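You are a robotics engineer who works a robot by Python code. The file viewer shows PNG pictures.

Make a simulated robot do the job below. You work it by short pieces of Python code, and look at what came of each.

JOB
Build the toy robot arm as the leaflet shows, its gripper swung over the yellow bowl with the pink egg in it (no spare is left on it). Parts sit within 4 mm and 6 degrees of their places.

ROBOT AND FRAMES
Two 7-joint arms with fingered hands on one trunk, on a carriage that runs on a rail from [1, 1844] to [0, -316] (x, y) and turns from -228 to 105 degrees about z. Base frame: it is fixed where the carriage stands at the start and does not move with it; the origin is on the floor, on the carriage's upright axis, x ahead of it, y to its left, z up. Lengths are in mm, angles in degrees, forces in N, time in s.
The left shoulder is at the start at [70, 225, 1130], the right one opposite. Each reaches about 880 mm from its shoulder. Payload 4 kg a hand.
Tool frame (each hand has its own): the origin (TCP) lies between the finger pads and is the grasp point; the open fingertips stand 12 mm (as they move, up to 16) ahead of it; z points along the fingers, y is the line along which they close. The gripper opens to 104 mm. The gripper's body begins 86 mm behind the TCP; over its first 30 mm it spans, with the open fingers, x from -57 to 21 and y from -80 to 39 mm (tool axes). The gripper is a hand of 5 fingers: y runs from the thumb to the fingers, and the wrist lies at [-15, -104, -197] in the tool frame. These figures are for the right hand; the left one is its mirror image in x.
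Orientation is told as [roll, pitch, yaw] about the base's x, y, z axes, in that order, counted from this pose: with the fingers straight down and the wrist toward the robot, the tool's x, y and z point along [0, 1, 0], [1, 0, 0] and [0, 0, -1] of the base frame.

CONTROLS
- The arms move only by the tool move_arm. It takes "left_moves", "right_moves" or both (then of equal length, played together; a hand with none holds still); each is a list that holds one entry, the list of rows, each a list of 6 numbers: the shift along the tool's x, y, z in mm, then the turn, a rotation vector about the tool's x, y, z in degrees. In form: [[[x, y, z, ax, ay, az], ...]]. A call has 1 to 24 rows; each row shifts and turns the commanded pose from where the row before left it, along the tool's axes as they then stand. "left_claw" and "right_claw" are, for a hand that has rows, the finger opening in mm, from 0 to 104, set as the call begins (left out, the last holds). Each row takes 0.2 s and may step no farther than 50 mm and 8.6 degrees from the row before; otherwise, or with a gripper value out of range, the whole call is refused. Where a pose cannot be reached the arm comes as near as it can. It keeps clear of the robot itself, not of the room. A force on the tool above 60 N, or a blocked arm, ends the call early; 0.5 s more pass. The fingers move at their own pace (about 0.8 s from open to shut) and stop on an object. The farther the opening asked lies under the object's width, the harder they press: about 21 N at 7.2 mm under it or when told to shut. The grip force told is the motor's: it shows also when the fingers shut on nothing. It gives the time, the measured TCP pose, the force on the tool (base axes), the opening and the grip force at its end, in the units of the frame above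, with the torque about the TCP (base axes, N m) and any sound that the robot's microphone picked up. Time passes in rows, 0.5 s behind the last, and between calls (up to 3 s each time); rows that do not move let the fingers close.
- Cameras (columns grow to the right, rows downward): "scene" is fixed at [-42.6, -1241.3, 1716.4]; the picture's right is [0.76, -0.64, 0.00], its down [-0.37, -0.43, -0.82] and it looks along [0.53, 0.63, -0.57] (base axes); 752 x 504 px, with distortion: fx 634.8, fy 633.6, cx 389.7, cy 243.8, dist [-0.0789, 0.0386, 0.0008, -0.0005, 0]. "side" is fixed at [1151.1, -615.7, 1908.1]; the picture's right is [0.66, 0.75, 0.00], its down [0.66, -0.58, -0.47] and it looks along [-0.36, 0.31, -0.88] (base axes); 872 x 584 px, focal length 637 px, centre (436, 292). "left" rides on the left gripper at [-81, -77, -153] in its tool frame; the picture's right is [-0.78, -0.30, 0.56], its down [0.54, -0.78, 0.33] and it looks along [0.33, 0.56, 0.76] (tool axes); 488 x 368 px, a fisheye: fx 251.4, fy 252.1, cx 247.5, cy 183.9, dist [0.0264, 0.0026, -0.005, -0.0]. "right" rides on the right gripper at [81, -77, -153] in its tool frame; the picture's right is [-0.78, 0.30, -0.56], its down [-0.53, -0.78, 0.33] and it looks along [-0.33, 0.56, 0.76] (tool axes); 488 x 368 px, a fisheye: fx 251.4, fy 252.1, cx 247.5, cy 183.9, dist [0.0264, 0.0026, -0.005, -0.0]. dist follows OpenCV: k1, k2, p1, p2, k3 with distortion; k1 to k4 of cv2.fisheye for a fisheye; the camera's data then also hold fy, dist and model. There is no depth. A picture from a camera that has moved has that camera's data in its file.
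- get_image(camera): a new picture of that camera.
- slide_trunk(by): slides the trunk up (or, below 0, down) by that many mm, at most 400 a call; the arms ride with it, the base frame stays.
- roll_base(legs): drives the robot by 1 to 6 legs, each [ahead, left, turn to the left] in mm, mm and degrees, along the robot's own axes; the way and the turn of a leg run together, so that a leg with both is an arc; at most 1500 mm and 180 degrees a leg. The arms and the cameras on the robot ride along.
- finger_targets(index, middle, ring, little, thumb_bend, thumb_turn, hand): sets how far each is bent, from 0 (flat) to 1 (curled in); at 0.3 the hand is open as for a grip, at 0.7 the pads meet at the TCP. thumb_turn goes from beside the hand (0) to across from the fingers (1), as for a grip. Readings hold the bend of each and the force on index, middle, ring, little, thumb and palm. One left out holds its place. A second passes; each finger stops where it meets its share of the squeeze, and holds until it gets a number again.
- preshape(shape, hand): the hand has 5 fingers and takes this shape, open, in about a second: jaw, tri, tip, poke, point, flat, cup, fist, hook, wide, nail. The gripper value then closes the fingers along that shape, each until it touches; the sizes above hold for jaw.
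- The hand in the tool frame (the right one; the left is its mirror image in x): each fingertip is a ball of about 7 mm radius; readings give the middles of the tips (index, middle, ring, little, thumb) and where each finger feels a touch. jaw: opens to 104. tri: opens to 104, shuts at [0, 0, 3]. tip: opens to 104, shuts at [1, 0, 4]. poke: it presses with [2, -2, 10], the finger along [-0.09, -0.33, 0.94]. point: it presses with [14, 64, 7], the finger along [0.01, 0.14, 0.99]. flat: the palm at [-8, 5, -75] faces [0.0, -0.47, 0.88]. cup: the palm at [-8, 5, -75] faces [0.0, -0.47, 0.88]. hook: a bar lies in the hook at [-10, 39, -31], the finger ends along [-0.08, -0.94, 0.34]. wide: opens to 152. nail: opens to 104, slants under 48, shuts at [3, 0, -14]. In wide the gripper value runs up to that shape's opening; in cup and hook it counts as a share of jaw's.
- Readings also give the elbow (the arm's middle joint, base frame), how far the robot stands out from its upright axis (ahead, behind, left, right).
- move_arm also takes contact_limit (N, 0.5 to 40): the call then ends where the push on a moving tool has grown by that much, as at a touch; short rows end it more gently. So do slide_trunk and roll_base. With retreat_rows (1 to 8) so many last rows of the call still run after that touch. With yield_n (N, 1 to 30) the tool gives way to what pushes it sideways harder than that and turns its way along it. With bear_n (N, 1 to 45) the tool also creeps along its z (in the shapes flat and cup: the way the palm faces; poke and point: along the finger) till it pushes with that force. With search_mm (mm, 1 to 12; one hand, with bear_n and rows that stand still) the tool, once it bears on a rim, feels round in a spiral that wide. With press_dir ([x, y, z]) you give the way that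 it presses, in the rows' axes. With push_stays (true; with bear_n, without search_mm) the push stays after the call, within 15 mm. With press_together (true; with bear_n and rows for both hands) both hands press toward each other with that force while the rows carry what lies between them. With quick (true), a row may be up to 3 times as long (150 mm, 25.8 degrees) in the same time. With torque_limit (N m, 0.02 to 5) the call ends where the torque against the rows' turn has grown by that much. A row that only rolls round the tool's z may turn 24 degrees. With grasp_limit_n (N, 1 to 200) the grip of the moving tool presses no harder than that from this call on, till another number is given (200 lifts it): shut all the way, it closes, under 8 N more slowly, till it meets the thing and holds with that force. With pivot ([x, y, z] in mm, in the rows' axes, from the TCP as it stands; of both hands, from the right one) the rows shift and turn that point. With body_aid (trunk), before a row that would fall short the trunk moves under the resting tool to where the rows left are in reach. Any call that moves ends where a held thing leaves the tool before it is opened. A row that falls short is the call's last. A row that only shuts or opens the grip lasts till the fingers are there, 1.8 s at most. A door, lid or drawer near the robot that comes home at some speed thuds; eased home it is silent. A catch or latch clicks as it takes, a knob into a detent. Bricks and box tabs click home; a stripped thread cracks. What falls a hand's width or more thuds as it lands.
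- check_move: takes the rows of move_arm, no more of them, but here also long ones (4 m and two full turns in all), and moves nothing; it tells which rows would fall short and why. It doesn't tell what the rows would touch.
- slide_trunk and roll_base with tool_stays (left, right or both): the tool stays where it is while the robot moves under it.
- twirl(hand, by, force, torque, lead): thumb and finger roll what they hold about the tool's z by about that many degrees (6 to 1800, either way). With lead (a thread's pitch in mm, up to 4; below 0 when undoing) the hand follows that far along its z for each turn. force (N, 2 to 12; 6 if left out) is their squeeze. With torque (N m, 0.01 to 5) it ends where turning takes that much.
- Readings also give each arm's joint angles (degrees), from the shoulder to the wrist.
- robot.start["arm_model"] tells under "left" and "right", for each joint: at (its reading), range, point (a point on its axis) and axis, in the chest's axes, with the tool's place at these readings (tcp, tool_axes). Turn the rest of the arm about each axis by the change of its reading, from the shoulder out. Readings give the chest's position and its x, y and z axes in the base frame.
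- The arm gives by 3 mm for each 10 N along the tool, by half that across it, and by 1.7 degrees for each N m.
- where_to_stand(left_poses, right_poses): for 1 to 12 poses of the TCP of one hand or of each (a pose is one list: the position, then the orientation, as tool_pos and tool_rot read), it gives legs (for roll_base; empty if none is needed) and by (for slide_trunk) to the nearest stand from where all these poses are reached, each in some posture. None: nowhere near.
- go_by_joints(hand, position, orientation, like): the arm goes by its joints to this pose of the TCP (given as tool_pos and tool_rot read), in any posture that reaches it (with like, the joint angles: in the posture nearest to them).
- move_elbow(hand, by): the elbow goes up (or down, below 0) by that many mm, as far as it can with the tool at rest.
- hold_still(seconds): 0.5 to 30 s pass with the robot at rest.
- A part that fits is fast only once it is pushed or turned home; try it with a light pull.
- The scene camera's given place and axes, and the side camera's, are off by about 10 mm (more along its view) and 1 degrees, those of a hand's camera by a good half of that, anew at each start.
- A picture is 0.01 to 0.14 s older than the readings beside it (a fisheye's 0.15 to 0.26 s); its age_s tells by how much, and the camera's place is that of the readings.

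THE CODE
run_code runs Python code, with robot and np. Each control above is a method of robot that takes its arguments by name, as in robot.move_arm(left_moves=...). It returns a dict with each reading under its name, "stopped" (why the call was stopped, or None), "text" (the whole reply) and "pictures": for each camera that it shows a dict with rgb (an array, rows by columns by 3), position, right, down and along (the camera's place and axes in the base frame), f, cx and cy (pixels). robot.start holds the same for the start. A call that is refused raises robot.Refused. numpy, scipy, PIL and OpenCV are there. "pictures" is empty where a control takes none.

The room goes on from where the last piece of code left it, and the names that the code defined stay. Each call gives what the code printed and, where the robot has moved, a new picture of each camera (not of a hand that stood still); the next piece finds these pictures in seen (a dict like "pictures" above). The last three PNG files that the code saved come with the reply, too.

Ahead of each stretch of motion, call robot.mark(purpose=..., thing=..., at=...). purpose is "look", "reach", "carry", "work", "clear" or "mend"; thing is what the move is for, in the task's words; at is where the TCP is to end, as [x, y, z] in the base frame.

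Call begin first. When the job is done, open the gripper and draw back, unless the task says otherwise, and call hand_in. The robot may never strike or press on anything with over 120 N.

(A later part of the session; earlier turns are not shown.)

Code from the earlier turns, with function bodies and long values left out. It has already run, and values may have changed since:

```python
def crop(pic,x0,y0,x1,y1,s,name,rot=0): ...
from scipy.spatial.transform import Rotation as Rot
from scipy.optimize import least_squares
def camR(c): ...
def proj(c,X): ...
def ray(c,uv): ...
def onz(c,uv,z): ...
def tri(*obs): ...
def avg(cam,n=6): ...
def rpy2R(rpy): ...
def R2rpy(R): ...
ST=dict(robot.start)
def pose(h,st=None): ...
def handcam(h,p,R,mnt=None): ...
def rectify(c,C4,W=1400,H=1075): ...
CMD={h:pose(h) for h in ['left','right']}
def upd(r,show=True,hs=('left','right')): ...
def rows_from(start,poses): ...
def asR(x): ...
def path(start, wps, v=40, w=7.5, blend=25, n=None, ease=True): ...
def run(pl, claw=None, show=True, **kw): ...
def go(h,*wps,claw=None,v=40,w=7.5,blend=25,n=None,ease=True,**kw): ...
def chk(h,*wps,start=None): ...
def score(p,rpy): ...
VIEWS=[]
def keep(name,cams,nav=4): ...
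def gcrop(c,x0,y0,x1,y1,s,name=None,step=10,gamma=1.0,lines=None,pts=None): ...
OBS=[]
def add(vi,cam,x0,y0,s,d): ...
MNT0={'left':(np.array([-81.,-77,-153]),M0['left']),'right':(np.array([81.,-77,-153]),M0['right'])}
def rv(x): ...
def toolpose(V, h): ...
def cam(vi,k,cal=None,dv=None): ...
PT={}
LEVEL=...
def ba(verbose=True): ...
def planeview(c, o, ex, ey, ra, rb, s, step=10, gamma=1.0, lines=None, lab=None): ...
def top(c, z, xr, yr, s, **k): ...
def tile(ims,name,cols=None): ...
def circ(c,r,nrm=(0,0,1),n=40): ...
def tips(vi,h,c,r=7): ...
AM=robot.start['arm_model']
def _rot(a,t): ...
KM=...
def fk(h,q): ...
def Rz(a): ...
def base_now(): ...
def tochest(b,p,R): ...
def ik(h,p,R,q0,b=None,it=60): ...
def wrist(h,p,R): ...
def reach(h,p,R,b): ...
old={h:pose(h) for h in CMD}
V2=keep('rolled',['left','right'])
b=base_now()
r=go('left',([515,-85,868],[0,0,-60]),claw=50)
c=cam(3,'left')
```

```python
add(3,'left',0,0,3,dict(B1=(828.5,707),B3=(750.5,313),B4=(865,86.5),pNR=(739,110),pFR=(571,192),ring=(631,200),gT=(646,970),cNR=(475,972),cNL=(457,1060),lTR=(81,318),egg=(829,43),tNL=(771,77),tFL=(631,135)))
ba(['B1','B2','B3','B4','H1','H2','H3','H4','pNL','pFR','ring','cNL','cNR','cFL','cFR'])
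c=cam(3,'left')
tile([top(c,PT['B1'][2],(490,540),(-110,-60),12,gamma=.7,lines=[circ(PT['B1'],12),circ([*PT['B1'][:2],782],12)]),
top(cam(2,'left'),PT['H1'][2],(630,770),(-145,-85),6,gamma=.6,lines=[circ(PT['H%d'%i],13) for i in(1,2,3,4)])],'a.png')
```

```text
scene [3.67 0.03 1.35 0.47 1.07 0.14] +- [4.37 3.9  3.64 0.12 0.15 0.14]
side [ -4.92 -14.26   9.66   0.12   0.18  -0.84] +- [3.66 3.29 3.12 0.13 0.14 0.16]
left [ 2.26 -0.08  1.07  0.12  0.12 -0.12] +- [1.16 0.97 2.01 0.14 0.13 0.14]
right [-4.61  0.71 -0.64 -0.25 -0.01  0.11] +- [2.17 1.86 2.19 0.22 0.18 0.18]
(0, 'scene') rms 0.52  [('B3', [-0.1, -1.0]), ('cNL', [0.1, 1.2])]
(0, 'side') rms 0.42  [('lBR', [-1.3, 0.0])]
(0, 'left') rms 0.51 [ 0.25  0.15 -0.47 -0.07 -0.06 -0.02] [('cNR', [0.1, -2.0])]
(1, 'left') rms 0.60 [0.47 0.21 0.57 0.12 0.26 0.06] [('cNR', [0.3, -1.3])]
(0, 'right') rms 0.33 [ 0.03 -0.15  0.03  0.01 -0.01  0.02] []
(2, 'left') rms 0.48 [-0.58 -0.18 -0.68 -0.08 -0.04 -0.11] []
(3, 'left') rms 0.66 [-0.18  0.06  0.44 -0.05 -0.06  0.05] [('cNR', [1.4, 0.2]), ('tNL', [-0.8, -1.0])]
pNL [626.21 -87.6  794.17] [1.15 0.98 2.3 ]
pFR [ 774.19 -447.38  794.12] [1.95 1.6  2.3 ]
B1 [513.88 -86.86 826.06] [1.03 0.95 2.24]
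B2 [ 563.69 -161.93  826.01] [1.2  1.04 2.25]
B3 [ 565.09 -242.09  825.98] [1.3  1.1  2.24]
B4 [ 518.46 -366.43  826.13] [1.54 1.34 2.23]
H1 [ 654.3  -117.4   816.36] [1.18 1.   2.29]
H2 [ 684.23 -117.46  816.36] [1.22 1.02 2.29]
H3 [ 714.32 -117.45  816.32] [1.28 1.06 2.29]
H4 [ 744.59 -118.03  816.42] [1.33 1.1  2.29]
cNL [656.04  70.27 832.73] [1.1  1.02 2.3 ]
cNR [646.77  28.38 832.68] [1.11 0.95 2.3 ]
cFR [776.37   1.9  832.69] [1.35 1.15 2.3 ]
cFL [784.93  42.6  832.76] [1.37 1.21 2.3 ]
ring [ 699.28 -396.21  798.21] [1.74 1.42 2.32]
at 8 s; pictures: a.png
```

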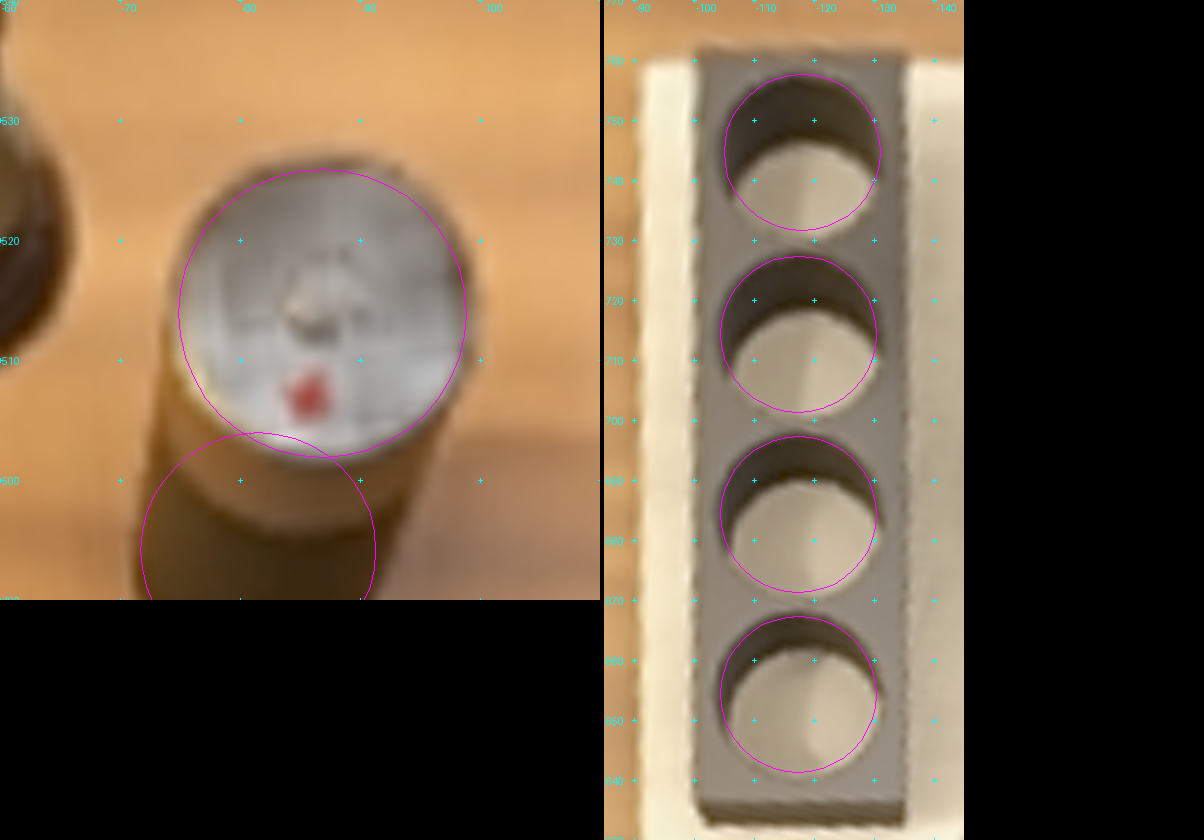

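```python
add(3,'left',0,0,3,dict(cNRb=(575,969),cNLb=(553,1046)))
add(2,'left',0,0,3,dict(cNRb=(733,1072)))
add(1,'left',0,0,3,dict(cNRb=(977,1059)))
add(0,'left',250,140,5,dict(cNRb=(379,604)))
add(0,'scene',230,170,4,dict(cNRb=(247,223)))
OBS[:]=[o for o in OBS if not(o[2]=='cNR' and o[0]==0)]
ba(['cNRb','cNR','B1','H1','pNL'])
c=cam(3,'left')
ims=[]
for k in ['B1','B3','B4']:
    u,v=proj(c,PT[k]-[0,0,24])[0]
    ims.append(gcrop(c,u-28,v-28,u+28,v+28,8,gamma=.7,lines=[circ(PT[k],13),circ([*PT[k][:2],778],13)]))
tile(ims,'a.png')
```

```text
scene [3.54 0.54 0.6  0.46 1.05 0.16] +- [4.36 3.88 3.63 0.12 0.15 0.14]
side [ -5.72 -13.91   9.82   0.16   0.16  -0.84] +- [3.7  3.28 3.12 0.14 0.14 0.16]
left [ 2.45 -0.1   1.24  0.12  0.14 -0.12] +- [1.15 0.97 2.02 0.14 0.13 0.14]
right [-4.36  0.94 -0.44 -0.25 -0.01  0.12] +- [2.15 1.86 2.19 0.22 0.18 0.18]
(0, 'scene') rms 0.50  [('B3', [-0.1, -1.1]), ('cNL', [0.0, 1.0])]
(0, 'side') rms 0.41  [('cFR', [0.4, -1.0]), ('lBR', [-1.3, 0.0])]
(0, 'left') rms 0.32 [ 0.17  0.12 -0.41 -0.08 -0.06 -0.  ] []
(1, 'left') rms 0.54 [0.51 0.23 0.68 0.13 0.27 0.06] [('cNR', [0.5, -1.0])]
(0, 'right') rms 0.33 [ 0.04 -0.15  0.02  0.01 -0.01  0.02] []
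(2, 'left') rms 0.45 [-0.58 -0.19 -0.69 -0.09 -0.06 -0.11] []
(3, 'left') rms 0.65 [-0.13  0.07  0.33 -0.03 -0.07  0.04] [('cNR', [1.3, 0.2]), ('tNL', [-0.8, -1.0])]
pNL [626.32 -87.32 793.88] [1.15 0.98 2.3 ]
B1 [514.1  -86.69 825.82] [1.03 0.95 2.24]
H1 [ 654.42 -117.14  816.02] [1.18 1.   2.3 ]
cNR [646.38  28.31 833.17] [1.13 0.96 2.33]
cNRb [647.71  29.68 780.11] [1.16 0.99 2.48]
at 8 s; pictures: a.png
```

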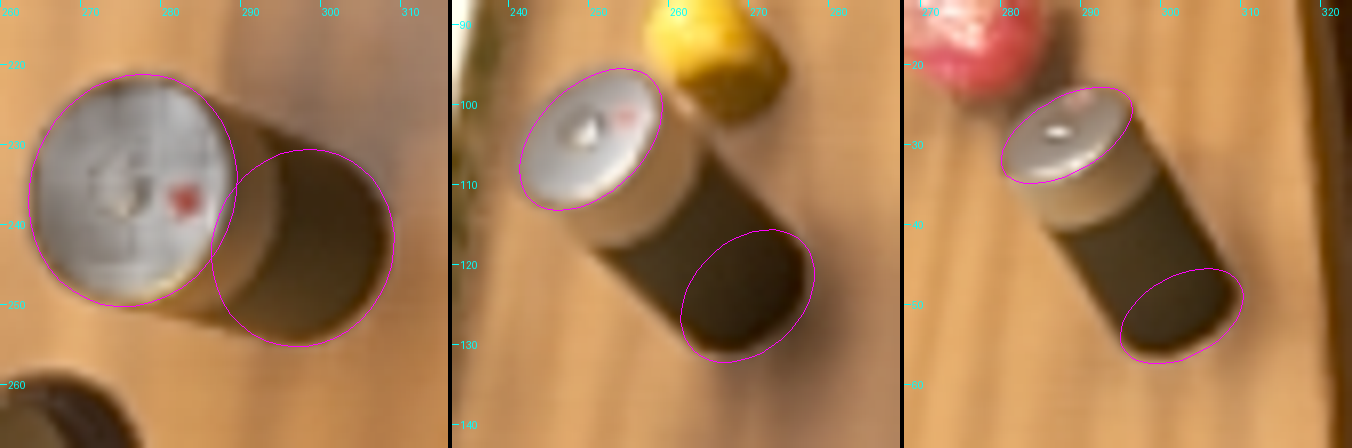

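```python
def sync(h):
    c=robot.get_image(camera=h)['pictures'][h]
    CMD[h]=toolpose({'st':ST,h:c},h);return CMD[h]
def still(h,n=1,claw=None,**kw): return run({h:[CMD[h]]*n},{h:claw},**kw)
sync('left')
Rb=rpy2R([0,0,-60]);yb=Rb[:,1]
p=np.array([*PT['B1'][:2],817])+yb*1
go('left',(p,Rb),v=25)
r=still('left',1,claw=12,grasp_limit_n=14);print(r['left_fingertips'],r['left_bend'])
robot.mark(purpose='carry',thing='battery',at=[655,-118,832])
q=np.array([*PT['H1'][:2],862])+yb*1
r=go('left',(p+[0,0,55],Rb),(q+[0,0,14],Rb),(q,Rb),blend=20)
V4=keep('H1 above',['left','scene','side'])
c=cam(4,'left');print(c['tp'],q)
b0=c['tp']-c['tR'][:,1]
gcrop(c,190,150,350,330,7,'a.png',gamma=.7,lines=[circ(PT['H%d'%i],13.7) for i in(1,2)]+[(circ(b0+[0,0,9],13),(0,255,0)),(circ(b0-[0,0,37.5],13),(0,255,0))])
```

```text
t 9.1 left [515.4, -83.5, 816.8] [-0.1, -0.1, -59.6] F [0.3, -0.1, 0.4] M [-0.02, -0.02, -0.05] w 49.6 gf 0.2 ff [0.0, 0.0, 0.0, 0.0, 0.0, 0.0]
t 10.5 left [515.4, -83.5, 816.4] [0.0, -0.1, -59.6] F [0.5, 0.2, -0.3] M [0.0, 0.0, -0.02] w 21.0 gf 9.8 ff [5.0, 3.4, 0.0, 0.0, 8.3, 0.1]
[[-9.4, 18.0, 4.2], [9.2, 15.0, 3.3], [25.0, -6.5, -61.2], [36.5, -8.0, -66.7], [0.2, -17.4, 2.0]] [0.62, 0.65, 0.99, 1.0, 0.62, 1.0]
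t 12.3 left [657.0, -114.7, 863.2] [-0.1, 0.0, -59.8] F [-0.3, 0.8, -0.1] M [0.0, 0.0, 0.0] w 19.4 gf 14.1 ff [6.9, 5.6, 0.0, 0.1, 11.4, 0.0]
[ 657.22 -114.8   863.32] [ 654.92 -118.01  862.  ]
at 12 s; pictures: scene, left, side, a.png
```

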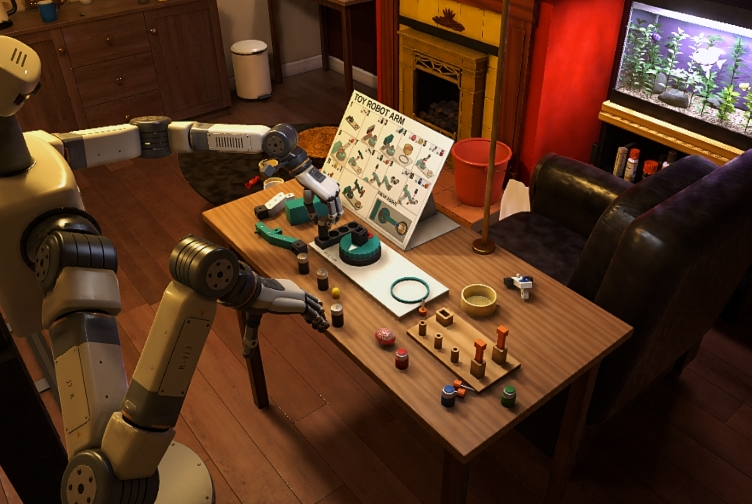

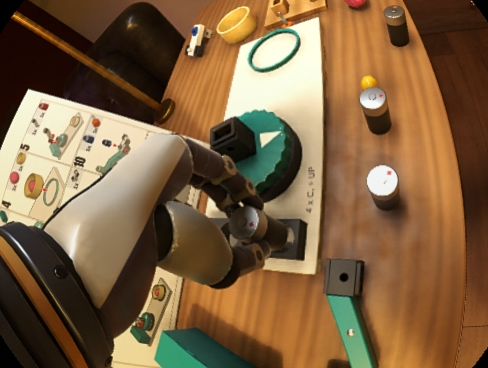

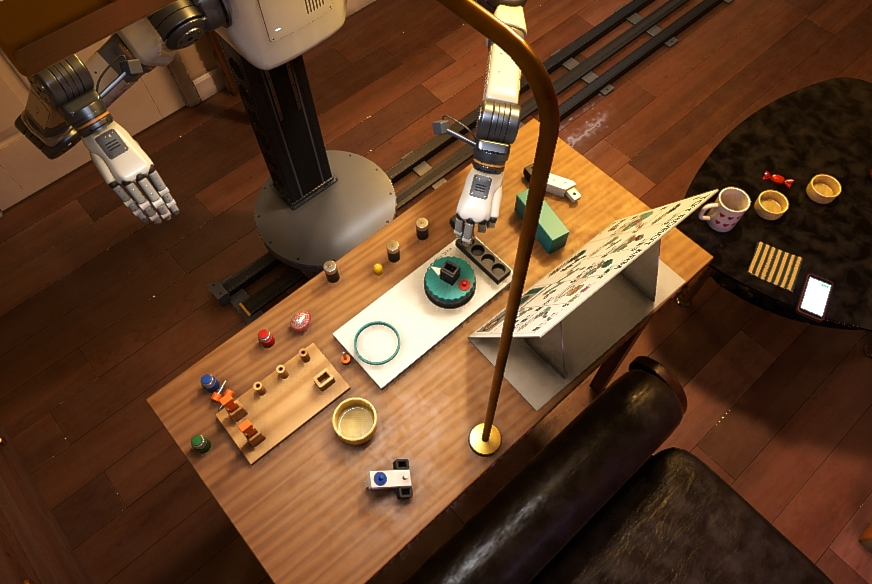

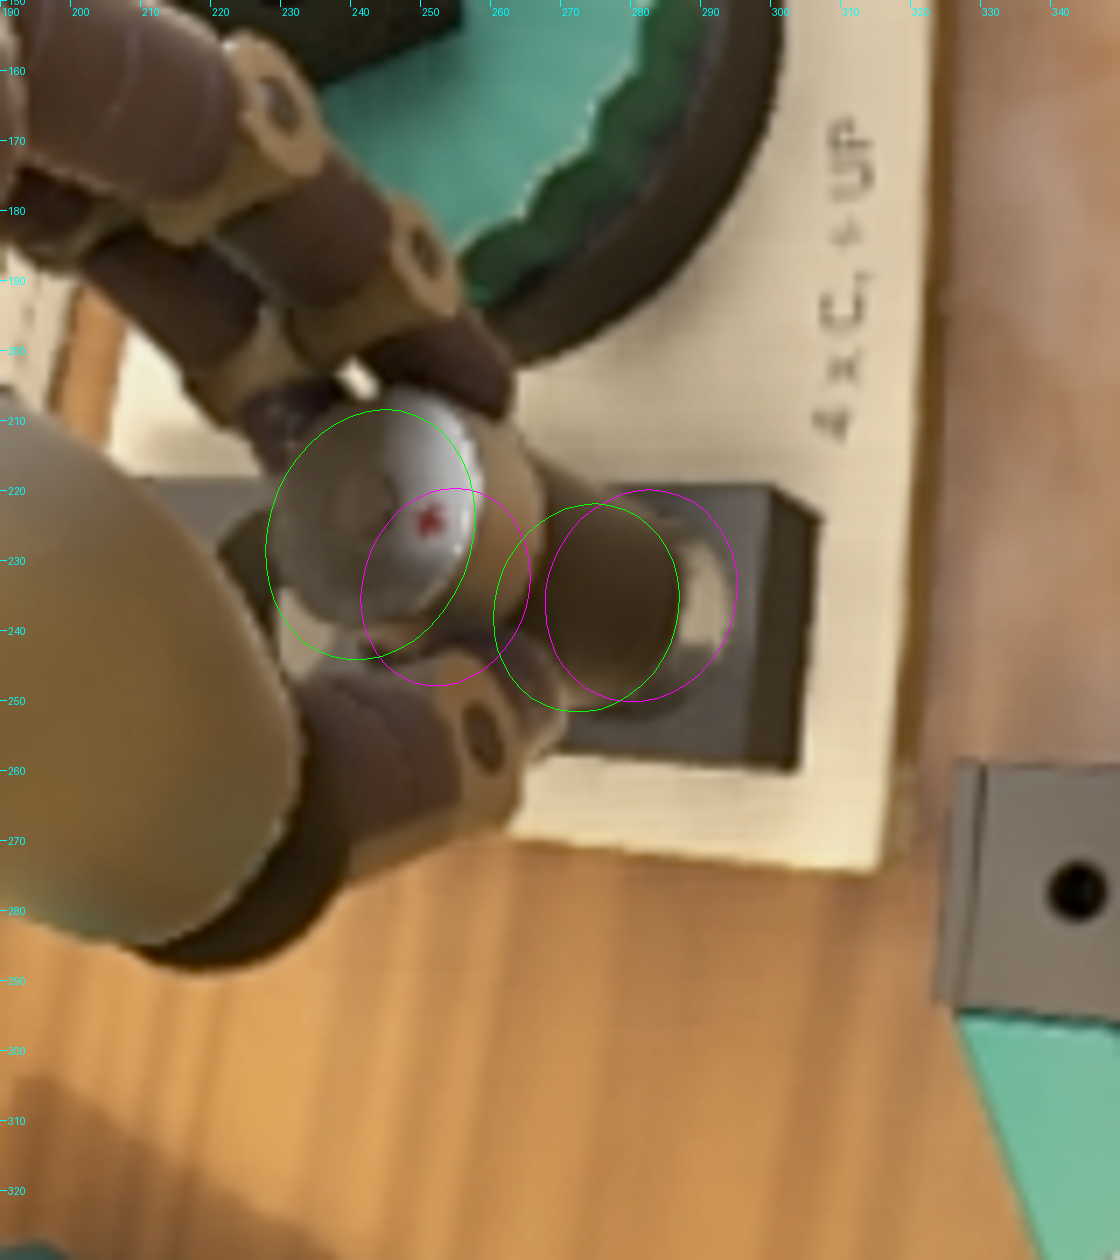

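```python
for i,V in enumerate(VIEWS):
    if 'left' in V:
        st=V['st'];c=V['left'];t,M=MNT0['left'];R2=camR(c).T@M
        x,Rx,_,_=fk('left',st['left_joint angles']);A=np.array(st['chest axes']).T
        print(i,'read',st['left_tool_pos'],st['left_tool_rot'],'cam',np.array(c['position'])-R2@t,R2rpy(R2),'fk',A@x+st['chest position'],R2rpy(A@Rx),'cmd',V['cmd']['left'][0],st['chest position'])
add(4,'left',190,150,7,dict(pNL=(878,872),gS=(1077,890),hNR=(768,486),hNL=(745,770),hNRb=(822,516),hNLb=(800,772)))
add(2,'left',0,0,3,dict(hNL=(1030,1061),hNR=(1136,1050),hFL=(1004,757),hFR=(1086,746)))
add(1,'left',0,0,3,dict(hNL=(1330,992),hNR=(1430,960),hFL=(1243,695),hFR=(1320,675)))
add(4,'left',0,0,1,dict(B2=(382.5,180),B3=(373.3,97.5),B4=(393.5,12),pNR=(319.5,17.5),ring=(273.7,49.5),lTR=(28.5,90)))
LEVEL[2]+=['hNL','hNR','hFL','hFR']
ba(['H1','H2','H3','H4','hNL','hNR','hFL','hFR','B2','B3','B4'])
def d2poly(uv,L):
    a=L[:-1];b=L[1:];ab=b-a;t=np.clip(((uv[:,None]-a)*ab).sum(2)/np.maximum((ab**2).sum(1),1e-9),0,1)
    D=uv[:,None]-(a+t[...,None]*ab);d=np.linalg.norm(D,axis=2);j=d.argmin(1);i=np.arange(len(uv))
    return d[i,j]*np.sign(ab[j,0]*D[i,j,1]-ab[j,1]*D[i,j,0]+1e-12)
def seg(a,b,n=8): return np.linspace(np.array(a,float),np.array(b,float),n)
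def cyl(a,b,r,c):
    a=np.array(a,float);b=np.array(b,float);ax=(b-a)/np.linalg.norm(b-a);v=np.array(c['position'])-a;v-=ax*(v@ax);d=np.linalg.norm(v);v/=d;w=np.cross(ax,v)
    o=[r*(v*r/d+s*w*np.sqrt(1-(r/d)**2)) for s in(1,-1)]
    return dict(a=circ(a,r,ax),b=circ(b,r,ax),s=[seg(a+x,b+x) for x in o])
def flat(m):
    o=[]
    for v in m.values(): o+=v if isinstance(v,list) else [v]
    return o
def px(x0,y0,s,pts): return np.array(pts,float)/s+[x0,y0]
def fit(model,x0,sig,obs,spx=.4):
    # obs: (camera, key, points); a key with several lines takes the nearest, a key that is one point is a point
    x0=np.array(x0,float)
    def f(x):
        r=[(x-x0)/sig]
        for c,k,uv in obs:
            L=model(x,c)[k];uv=np.atleast_2d(uv)
            if isinstance(L,list):
                D=np.array([d2poly(uv,proj(c,l)) for l in L]);r.append(D[np.abs(D).argmin(0),np.arange(len(uv))]/spx)
            elif np.ndim(L)==1: r.append((proj(c,L)-uv).ravel()/spx)
            else: r.append(d2poly(uv,proj(c,L))/spx)
        return np.concatenate(r)
    s=least_squares(f,x0,loss='soft_l1',f_scale=2,diff_step=None,x_scale=np.array(sig,float))
    print('fit',s.x,'+-',np.sqrt(np.diag(np.linalg.pinv(s.jac.T@s.jac))),'rms px %.2f'%(np.sqrt((s.fun[len(x0):]**2).mean())*spx))
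    return s.x
c=cam(4,'left')
def bat(x,c):
    t=np.array(x[:3]);d=np.array([x[3],x[4],-46.5]);return cyl(t,t+d,13.1,c)
xb=fit(bat,[*(c['tp']+[0,0,9]),0,0],[5,5,1.5,4,4],[(c,'a',px(190,150,7,[(420,388),(462,420),(484,480),(465,555),(420,605),(360,622),(300,600),(273,540),(280,480),(330,410)])),(c,'s',px(190,150,7,[(545,458),(600,490)])),(c,'b',px(190,150,7,[(682,600),(665,540),(660,670),(610,708)]))])
print('tcp',c['tp'],'bottom',xb[:2]+xb[3:],'H1',PT['H1'])
tile([gcrop(c,220,190,320,280,8,gamma=.6,lines=[circ(PT['H1'],13.7)]+[(l,(0,255,0)) for l in flat(bat(xb,c))]),gcrop(c,220,190,320,280,8,gamma=.6)],'a.png')
```

```text
0 read [614.6, -27.6, 1194.8] [0.1, 0.0, 0.1] cam [ 615.73  -28.91 1194.12] [ 0.07 -0.01  0.07] fk [ 613.72  -29.42 1194.12] [ 0.02 -0.01  0.09] cmd [ 614.6  -27.6 1194.8] [-0.0, -1.0, 1130.1]
1 read [696.7, 43.3, 961.5] [-14.2, -24.1, 15.8] cam [697.99  43.26 962.38] [-14.09 -23.98  15.87] fk [697.31  44.38 960.51] [-14.18 -24.01  15.92] cmd [698.  46. 962.] [-0.0, 0.3, 1129.9]
2 read [697.6, -60.1, 962.3] [-14.2, -24.1, 15.9] cam [698.58 -58.58 964.47] [-14.06 -24.13  16.  ] fk [697.05 -58.37 961.51] [-14.23 -24.1   15.87] cmd [697.6 -60.1 962.3] [-0.7, -101.6, 1130.6]
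3 read [513.1, -85.7, 868.0] [0.1, 0.1, -60.3] cam [515.35 -85.93 869.28] [  0.15  -0.13 -60.24] fk [514.02 -84.43 868.68] [  0.11  -0.04 -60.17] cmd [515. -85. 868.] [-0.1, -102.2, 1130.2]
4 read [657.0, -114.7, 863.2] [-0.1, 0.0, -59.8] cam [ 657.44 -114.9   863.45] [  0.09   0.06 -59.62] fk [ 655.53 -114.64  862.78] [ -0.1    0.02 -59.71] cmd [ 654.92 -118.01  862.  ] [-0.1, -101.5, 1131.5]
scene [ 5.37 -3.23  0.82  0.44  1.13  0.23] +- [4.21 3.71 3.6  0.12 0.15 0.14]
side [ -2.34 -14.17  10.89   0.16   0.2   -0.74] +- [3.55 3.11 3.06 0.13 0.13 0.15]
left [ 2.03  0.99  1.48  0.16  0.21 -0.05] +- [1.06 0.87 1.99 0.13 0.12 0.13]
right [-5.5   1.71  0.38 -0.33 -0.01  0.18] +- [2.16 1.79 2.17 0.22 0.18 0.18]
(0, 'scene') rms 0.50  [('B3', [-0.1, -1.0])]
(0, 'side') rms 0.42  [('cFR', [0.4, -1.0]), ('lBR', [-1.3, 0.0])]
(0, 'left') rms 0.32 [ 0.08  0.13 -0.31 -0.09 -0.04  0.02] []
(1, 'left') rms 0.57 [0.56 0.38 0.39 0.15 0.4  0.1 ] [('cNR', [0.5, -1.1]), ('hNL', [1.1, -0.0])]
(0, 'right') rms 0.33 [ 0.07 -0.17 -0.02  0.01 -0.01  0.03] []
(2, 'left') rms 0.58 [-0.26 -0.05 -1.63 -0.08 -0.03 -0.13] [('hNR', [-0.5, -1.2])]
(3, 'left') rms 0.65 [ 0.25  0.81 -0.19  0.03 -0.05  0.08] [('cNR', [1.2, 0.2]), ('tNL', [-0.8, -1.0])]
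(4, 'left') rms 0.47 [-0.78 -1.1   1.86 -0.15 -0.02 -0.07] [('hNR', [1.2, 0.0])]
B2 [ 565.35 -161.94  824.38] [1.04 0.91 2.21]
B3 [ 566.65 -242.36  824.42] [1.16 1.   2.2 ]
B4 [ 520.69 -366.88  824.38] [1.39 1.22 2.19]
H1 [ 655.96 -117.22  814.94] [1.07 0.89 2.26]
H2 [ 685.98 -117.2   814.93] [1.1  0.92 2.27]
H3 [ 716.16 -117.12  814.9 ] [1.16 0.95 2.26]
H4 [ 746.51 -117.63  814.99] [1.21 0.99 2.27]
hNR [ 637.63 -134.21  814.94] [1.09 0.89 2.27]
hNL [638.37 -98.51 814.71] [1.03 0.88 2.28]
hFL [ 765.14 -100.2   814.96] [1.35 1.05 2.28]
hFR [ 762.03 -134.85  814.93] [1.31 1.04 2.28]
fit [ 656.62 -119.47  872.96   -0.27    3.39] +- [0.59 0.22 0.82 0.34 0.32] rms px 0.28
tcp [ 656.44 -115.91  865.18] bottom [ 656.35 -116.08] H1 [ 655.96 -117.22  814.94]
at 12 s; pictures: a.png
```

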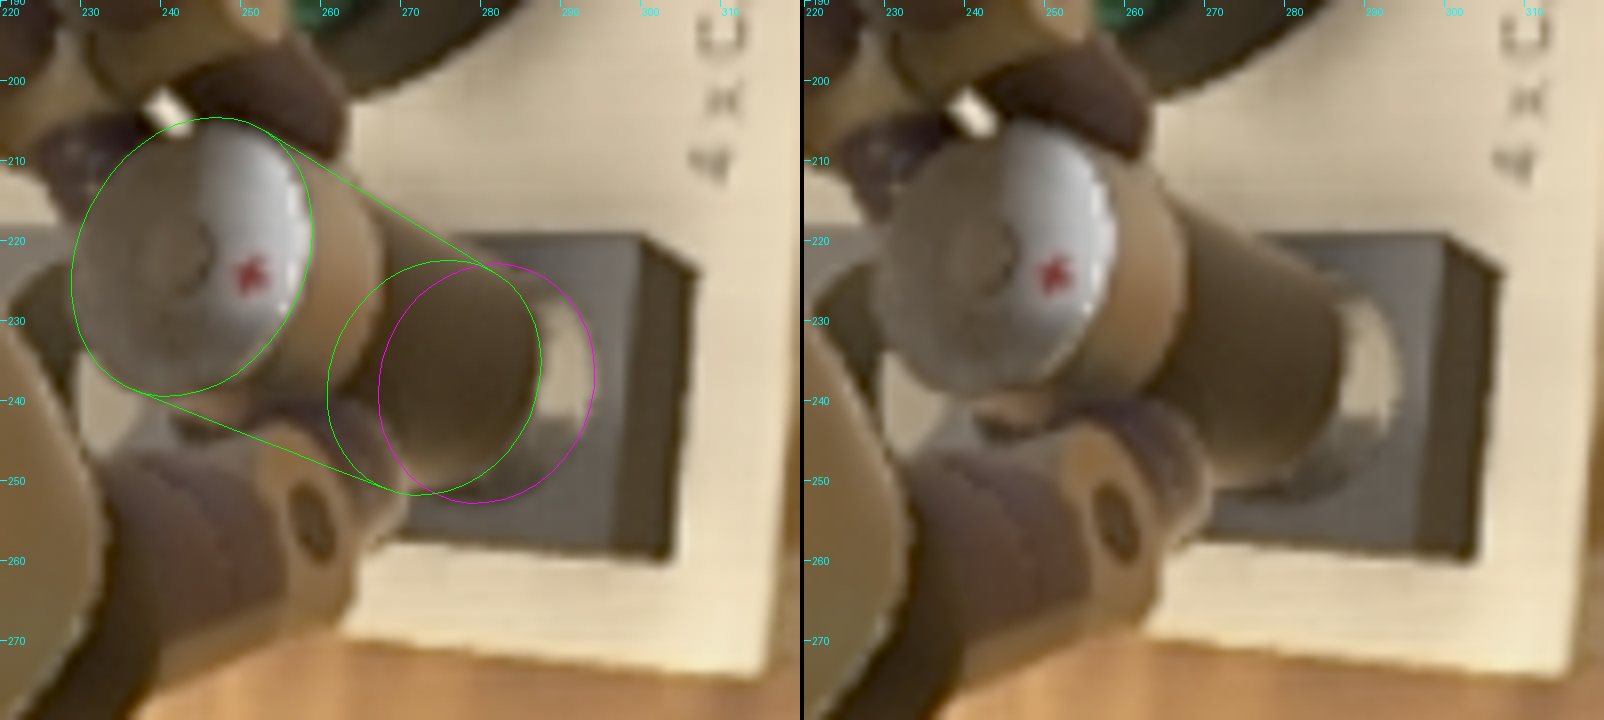

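```python
def align(a,b):
    a=np.array(a,float)/np.linalg.norm(a);b=np.array(b,float)/np.linalg.norm(b);v=np.cross(a,b);s=np.linalg.norm(v)
    return np.eye(3) if s<1e-9 else _rot(v/s,np.arctan2(s,a@b))
def moved(h,c,pt,target,Rd=np.eye(3)):
    # command pose that takes the held point pt (seen with camera c) to target, turned by Rd
    p,R=CMD[h];return p+(np.array(target,float)+Rd@(c['tp']-np.array(pt))-c['tp']),Rd@R
d=np.array([xb[3],xb[4],-46.5]);Rd=align(d,[0,0,-1]);bot=xb[:3]+d
print('battery in tool frame: top',c['tR'].T@(xb[:3]-c['tp']),'axis',c['tR'].T@d)
p1,R1=moved('left',c,bot,[*PT['H1'][:2],820],Rd)
r=run({'left':[(p1,R1)]+[(p1-[0,0,z],R1) for z in(5,10,15,20,25,30)]},contact_limit=5)
print(r['text'][:300]);print(p1)
```

```text
battery in tool frame: top [-1.64  3.19 -7.77] axis [ 1.52 -3.16 46.49]
STOPPED: stopped in row 7 (left hand): the force on the tool changed by as much as was asked; the commanded pose now lies on the row's line, as far along as the tool got
t 14.5 left [657.6, -113.3, 833.0] [-1.7, -3.6, -59.6] F [-0.2, -0.7, 0.0] M [0.01, -0.02, -0.01] w 19.3 gf 13.8 ff [7.0, 5.5, 0.0, 0.1, 11.2, 0.0]
time: 14.5
left_tool_pos: [657.6, -113.3, 833.0]
left_tool_rot: [-1.7, -3.6, -59.6]
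left_ft_force: [-0.2, -0.7, 0.0]
left_moment: [0.01, -0.02, -0.01]
left_grip_width: 19.3
left_gripper_force: 13.8
left_shape: tri
left_bend: [0.62, 0.65, 1.0, 1.0, 0.62, 1.0]
left_finger forces: [7.0, 5.5, 0.0, 0.1, 
[ 654.3  -116.33  855.43]
at 14 s; pictures: scene, left, side
```

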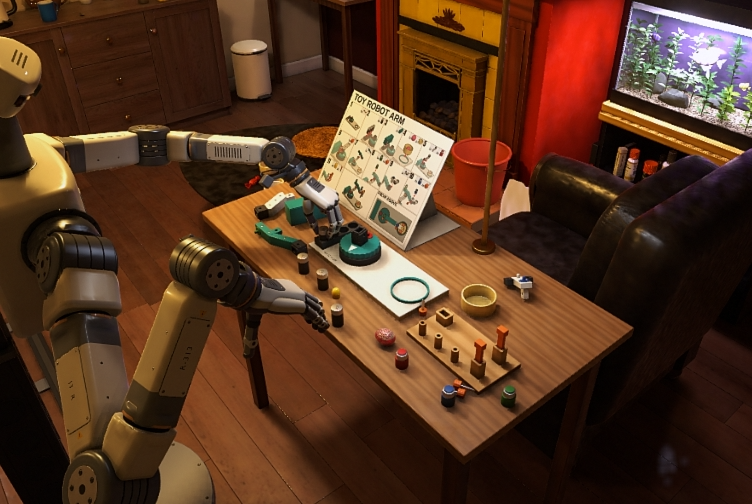

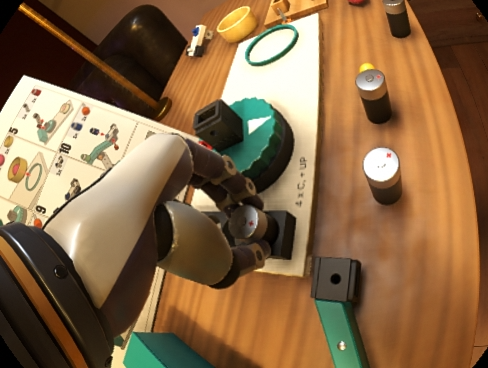

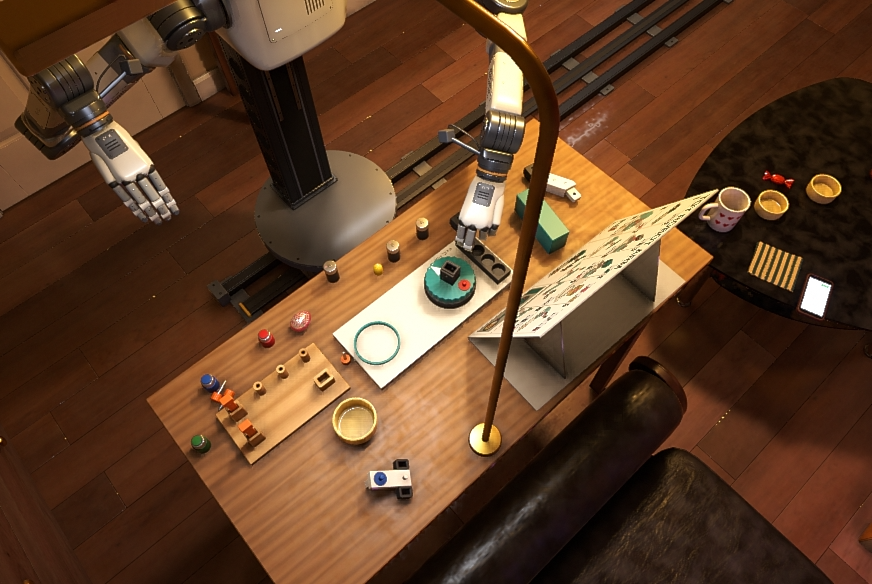

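```python
robot.mark(purpose='work',thing='battery',at=[657,-114,831])
r=still('left',3,bear_n=10);print(r['text'][:250])
for k in r:
    if k not in robot.start: print('new key',k,r[k])
p,R=CMD['left']
r=run({'left':[(p+[0,0,z],R) for z in(2,4,4,4)]},contact_limit=14)
c=cam({'st':dict(ST),'left':avg('left',3)},'left')
gcrop(c,210,180,330,290,8,'a.png',gamma=.6,lines=[circ(PT['H1'],13.7)])
```

```text
t 15.3 left [656.1, -114.3, 833.3] [-1.7, -4.1, -59.6] F [0.6, -0.3, 7.1] M [0.04, 0.03, -0.01] w 19.5 gf 13.5 ff [7.6, 6.3, 0.1, 0.0, 12.1, 0.0]
time: 15.3
left_tool_pos: [656.1, -114.3, 833.3]
left_tool_rot: [-1.7, -4.1, -59.6]
left_ft_force: [0.6, -0.3, 7.1]
left_mean force: [0.14, 0.11, 4.7]
left_moment: [0.04, 0.03, -0.01]
left_grip_width: 19.5
left_gripper_force: 13.5
left_shape: tri
lef
new key left_mean force [0.14, 0.11, 4.7]
new key left_touch [[-7.9, 12.5, 4.4], [5.2, 10.4, 2.4], None, None, [-1.8, -12.1, 2.7]]
new key right_mean force [0.34, -0.34, 0.14]
new key left joints allow a turn about the tool's z of [50.0, -140.0]
t 16.5 left [656.4, -114.1, 833.7] [-1.8, -4.0, -59.5] F [-0.1, 0.0, 2.7] M [0.02, 0.01, -0.01] w 19.7 gf 14.3 ff [7.6, 4.3, 0.0, 0.1, 12.2, 0.0]
at 17 s; pictures: scene, side, a.png
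```

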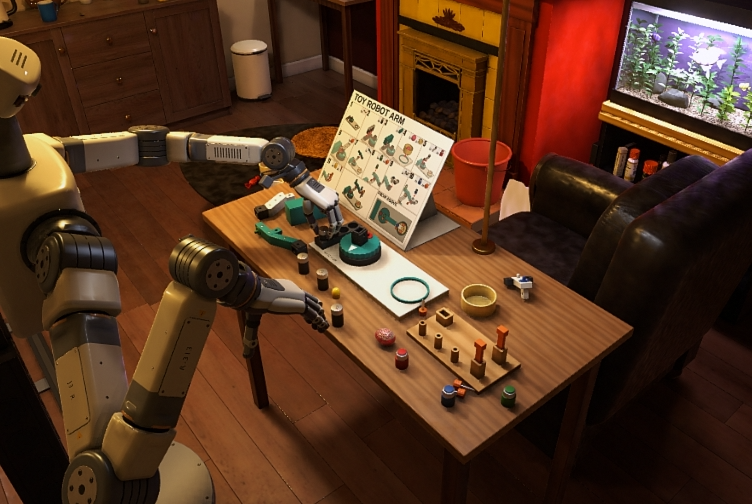

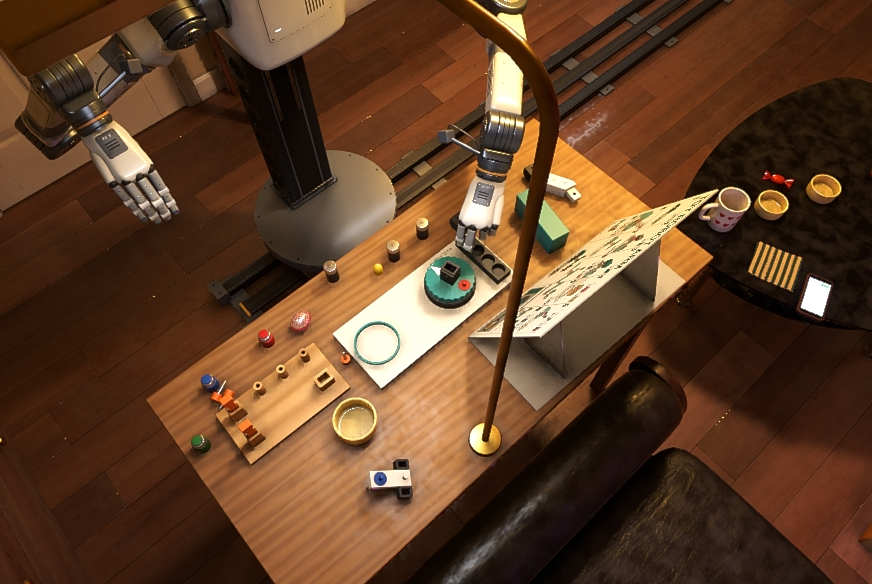

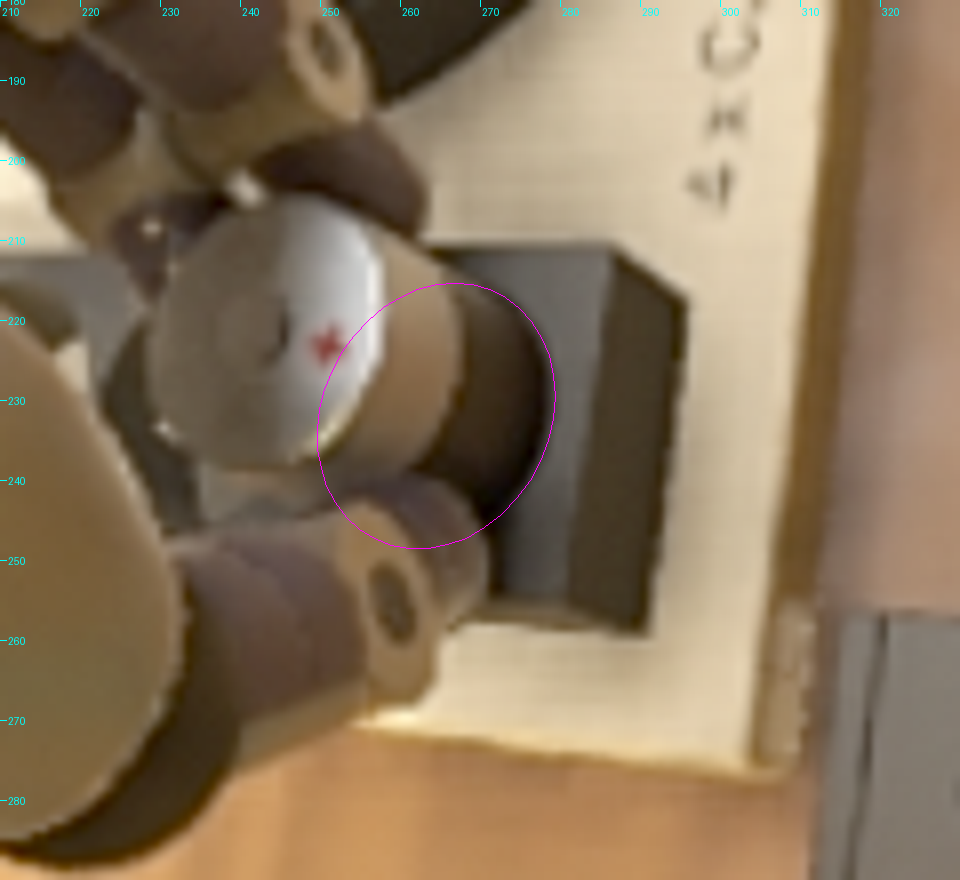

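```python
p,R=CMD['left']
r=run({'left':[(p+[0,0,z],R) for z in(2,4,4,4)]},contact_limit=8);print(r['left_mean force'])
```

```text
t 17.5 left [655.8, -113.4, 835.3] [-1.7, -3.9, -59.6] F [-0.2, -0.5, -1.2] M [0.01, -0.01, 0.0] w 19.9 gf 13.7 ff [7.7, 3.7, 0.1, 0.0, 11.1, 0.1]
[0.09, 0.31, -0.61]
at 18 s; pictures: scene, side
```

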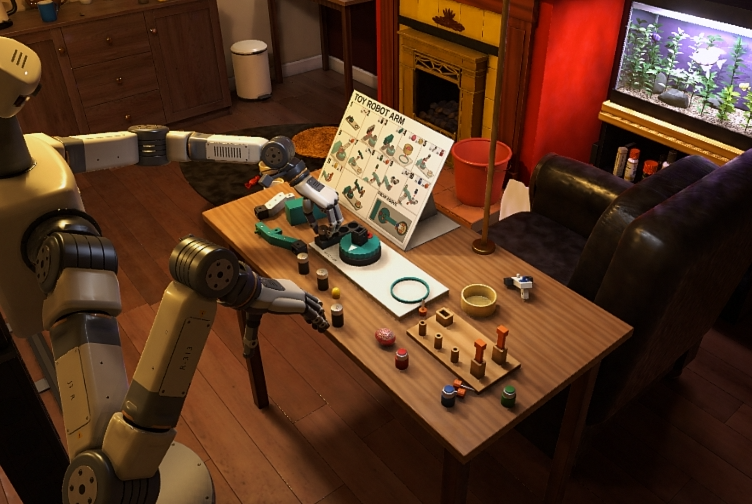

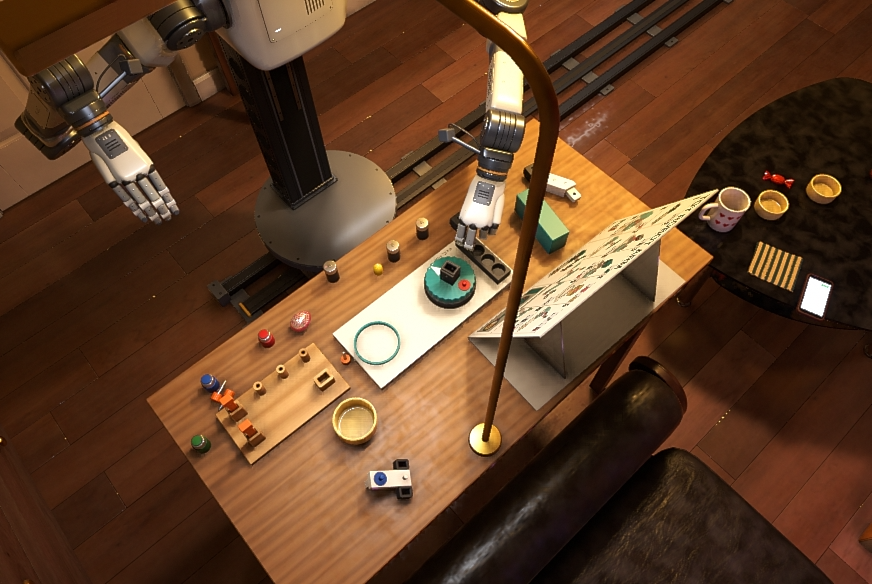

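```python
def toolpose(V,h):
    st=V['st'];p,R=pose(h,st);c=V[h];t,M=MNT0[h];R2=camR(c).T@M;p2=np.array(c['position'])-R2@t
    x,Rx,_,_=fk(h,st[h+'_joint angles']);A=np.array(st['chest axes']).T;p3=A@x+st['chest position'];R3=A@Rx
    return .4*p+.35*p2+.25*p3,Rot.from_matrix(np.array([R,R2,R3])).mean().as_matrix()
for V in VIEWS:
    for h in('left','right'): V.pop('_tp'+h,None)
def sync(h):
    c=robot.get_image(camera=h)['pictures'][h];n=toolpose({'st':ST,h:c},h)
    print('sync',h,'measured-cmd',n[0]-CMD[h][0],Rot.from_matrix(n[1]@CMD[h][1].T).as_rotvec(degrees=True));CMD[h]=n;return n
robot.mark(purpose='clear',thing='battery',at=[656,-114,872])
p,R=CMD['left'];run({'left':[(p-[0,0,1.5],R)]*2},{'left':42},show=False)
sync('left')
robot.mark(purpose='reach',thing='battery',at=[565,-162,813])
p,R=CMD['left']
go('left',(p+[0,0,42],R),([*PT['B2'][:2],872],Rb),([*PT['B2'][:2],850],Rb),blend=18)
sync('left')
V=keep('B2 above',['left']);c=cam(-1,'left')
gcrop(c,150,100,400,368,4,'a.png',gamma=.7,lines=[circ(PT['B2'],13),circ(PT['B3'],13),circ([*PT['H1'][:2],840.5],13)])
```

```text
sync left measured-cmd [ 0.7   0.42 -5.07] [0.11 0.07 0.05]
t 20.1 left [566.4, -162.3, 848.3] [0.1, 0.3, -59.9] F [0.0, 0.0, 0.6] M [-0.01, -0.02, 0.03] w 42.3 gf 0.0 ff [0.0, 0.0, 0.0, 0.0, 0.0, 0.0]
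sync left measured-cmd [ 0.7  -0.42 -1.48] [ 0.29  0.02 -0.  ]
at 20 s; pictures: scene, left, side, a.png
```

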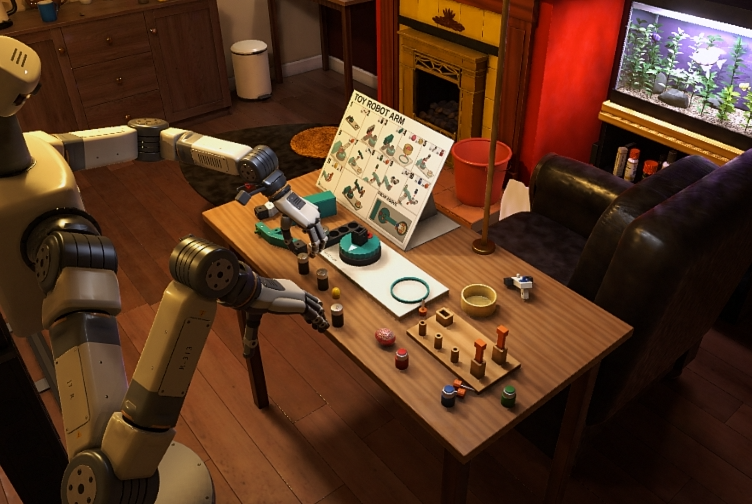

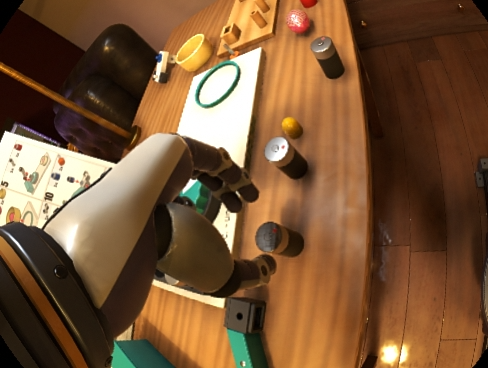

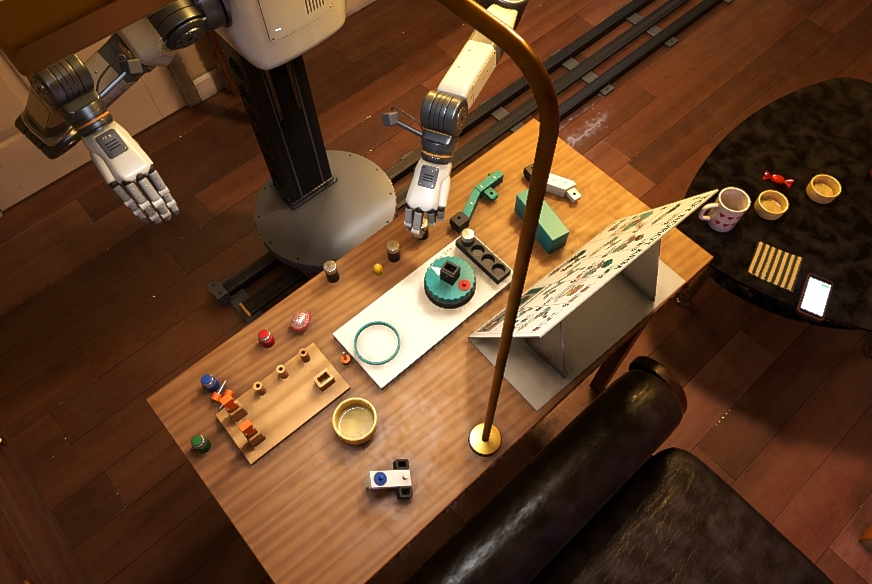

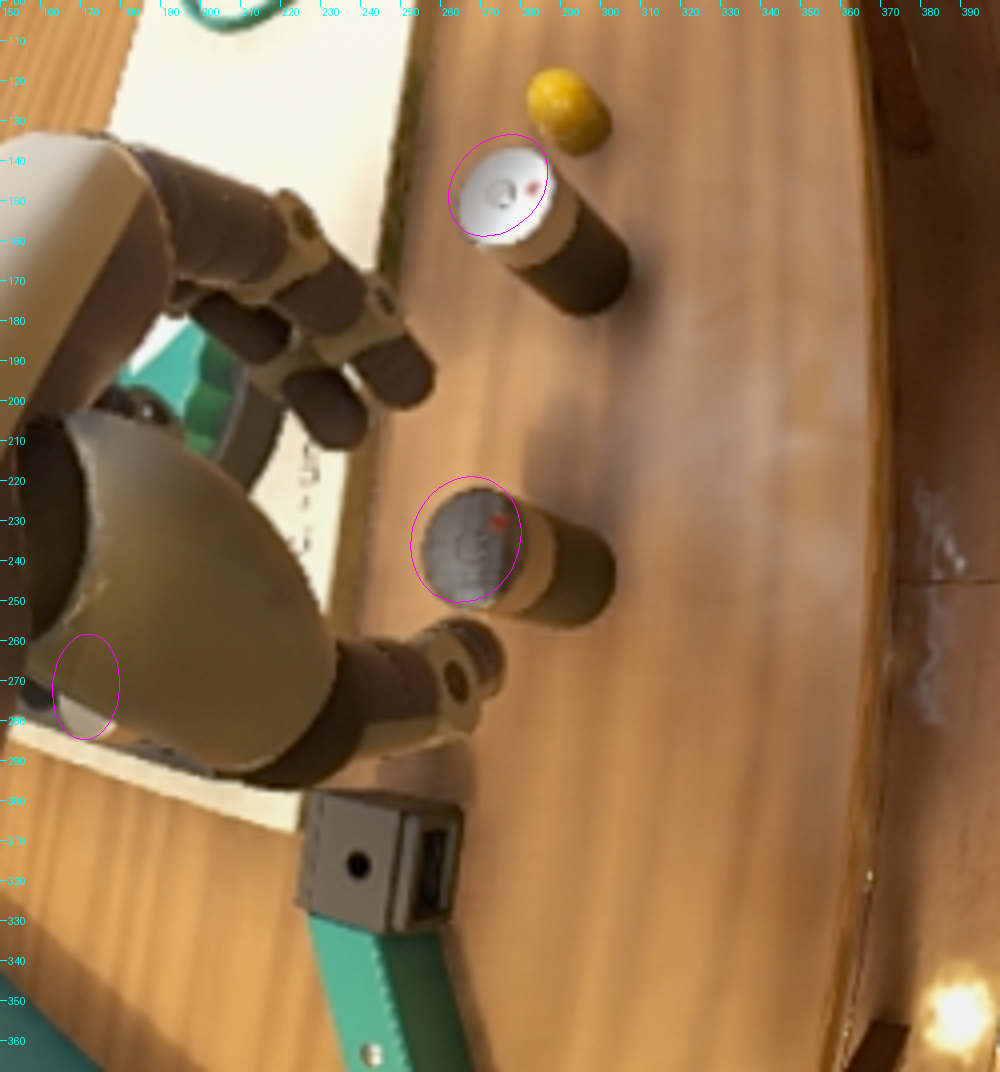

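```python
def pickbat(c,uv,hole,Rb2=None,zt=824.5):
    X=onz(c,uv,zt);print('battery',X)
    p=np.array([X[0],X[1],813])-Rb@[-.5,1,0]
    go('left',(p,Rb),v=22)
    r=still('left',2,claw=12,grasp_limit_n=14);print(r['left_fingertips'],r.get('left_touch'))
    robot.mark(purpose='carry',thing='battery',at=[*PT[hole][:2],829])
    R2=Rb if Rb2 is None else Rb2
    q=np.array([*PT[hole][:2],858.])
    return p,q,R2
p,q,R2=pickbat(c,(268,236.75),'H2')
# round the first battery on the turntable's near side would be tight: go over it
go('left',(p+[0,0,75],Rb),(q+[0,0,30],R2),(q,R2),blend=15)
sync('left');V=keep('H2 above',['left']);c=cam(-1,'left')
gcrop(c,190,170,350,300,8,'a.png',gamma=.6)
```

```text
battery [ 563.21 -160.3   824.5 ]
t 21.1 left [563.0, -158.7, 812.6] [-0.5, 0.0, -60.0] F [-0.7, 0.0, 0.1] M [-0.02, -0.03, 0.0] w 42.3 gf 0.0 ff [0.0, 0.0, 0.0, 0.0, 0.0, 0.1]
t 22.7 left [562.8, -158.4, 813.2] [-0.5, 0.0, -60.0] F [-0.6, 0.3, 0.1] M [-0.01, 0.01, 0.02] w 19.6 gf 13.3 ff [6.0, 6.1, 0.0, 0.1, 11.7, 0.0]
[[-8.9, 15.9, 3.7], [8.8, 15.9, 3.7], [24.5, -6.4, -63.2], [35.5, -7.6, -68.5], [0.0, -17.6, 2.3]] [[-6.1, 11.6, 3.7], [5.4, 11.9, 4.0], None, None, [0.2, -11.9, 2.0]]
t 24.6 left [687.6, -114.7, 865.1] [-0.3, -0.4, -60.0] F [4.9, -0.2, 8.4] M [0.02, 0.09, 0.01] w 19.5 gf 13.8 ff [9.0, 9.3, 0.0, 0.0, 13.8, 0.0]
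sync left measured-cmd [1.52 1.74 6.75] [-0.49  0.06 -0.04]
at 25 s; pictures: scene, left, side, a.png
```

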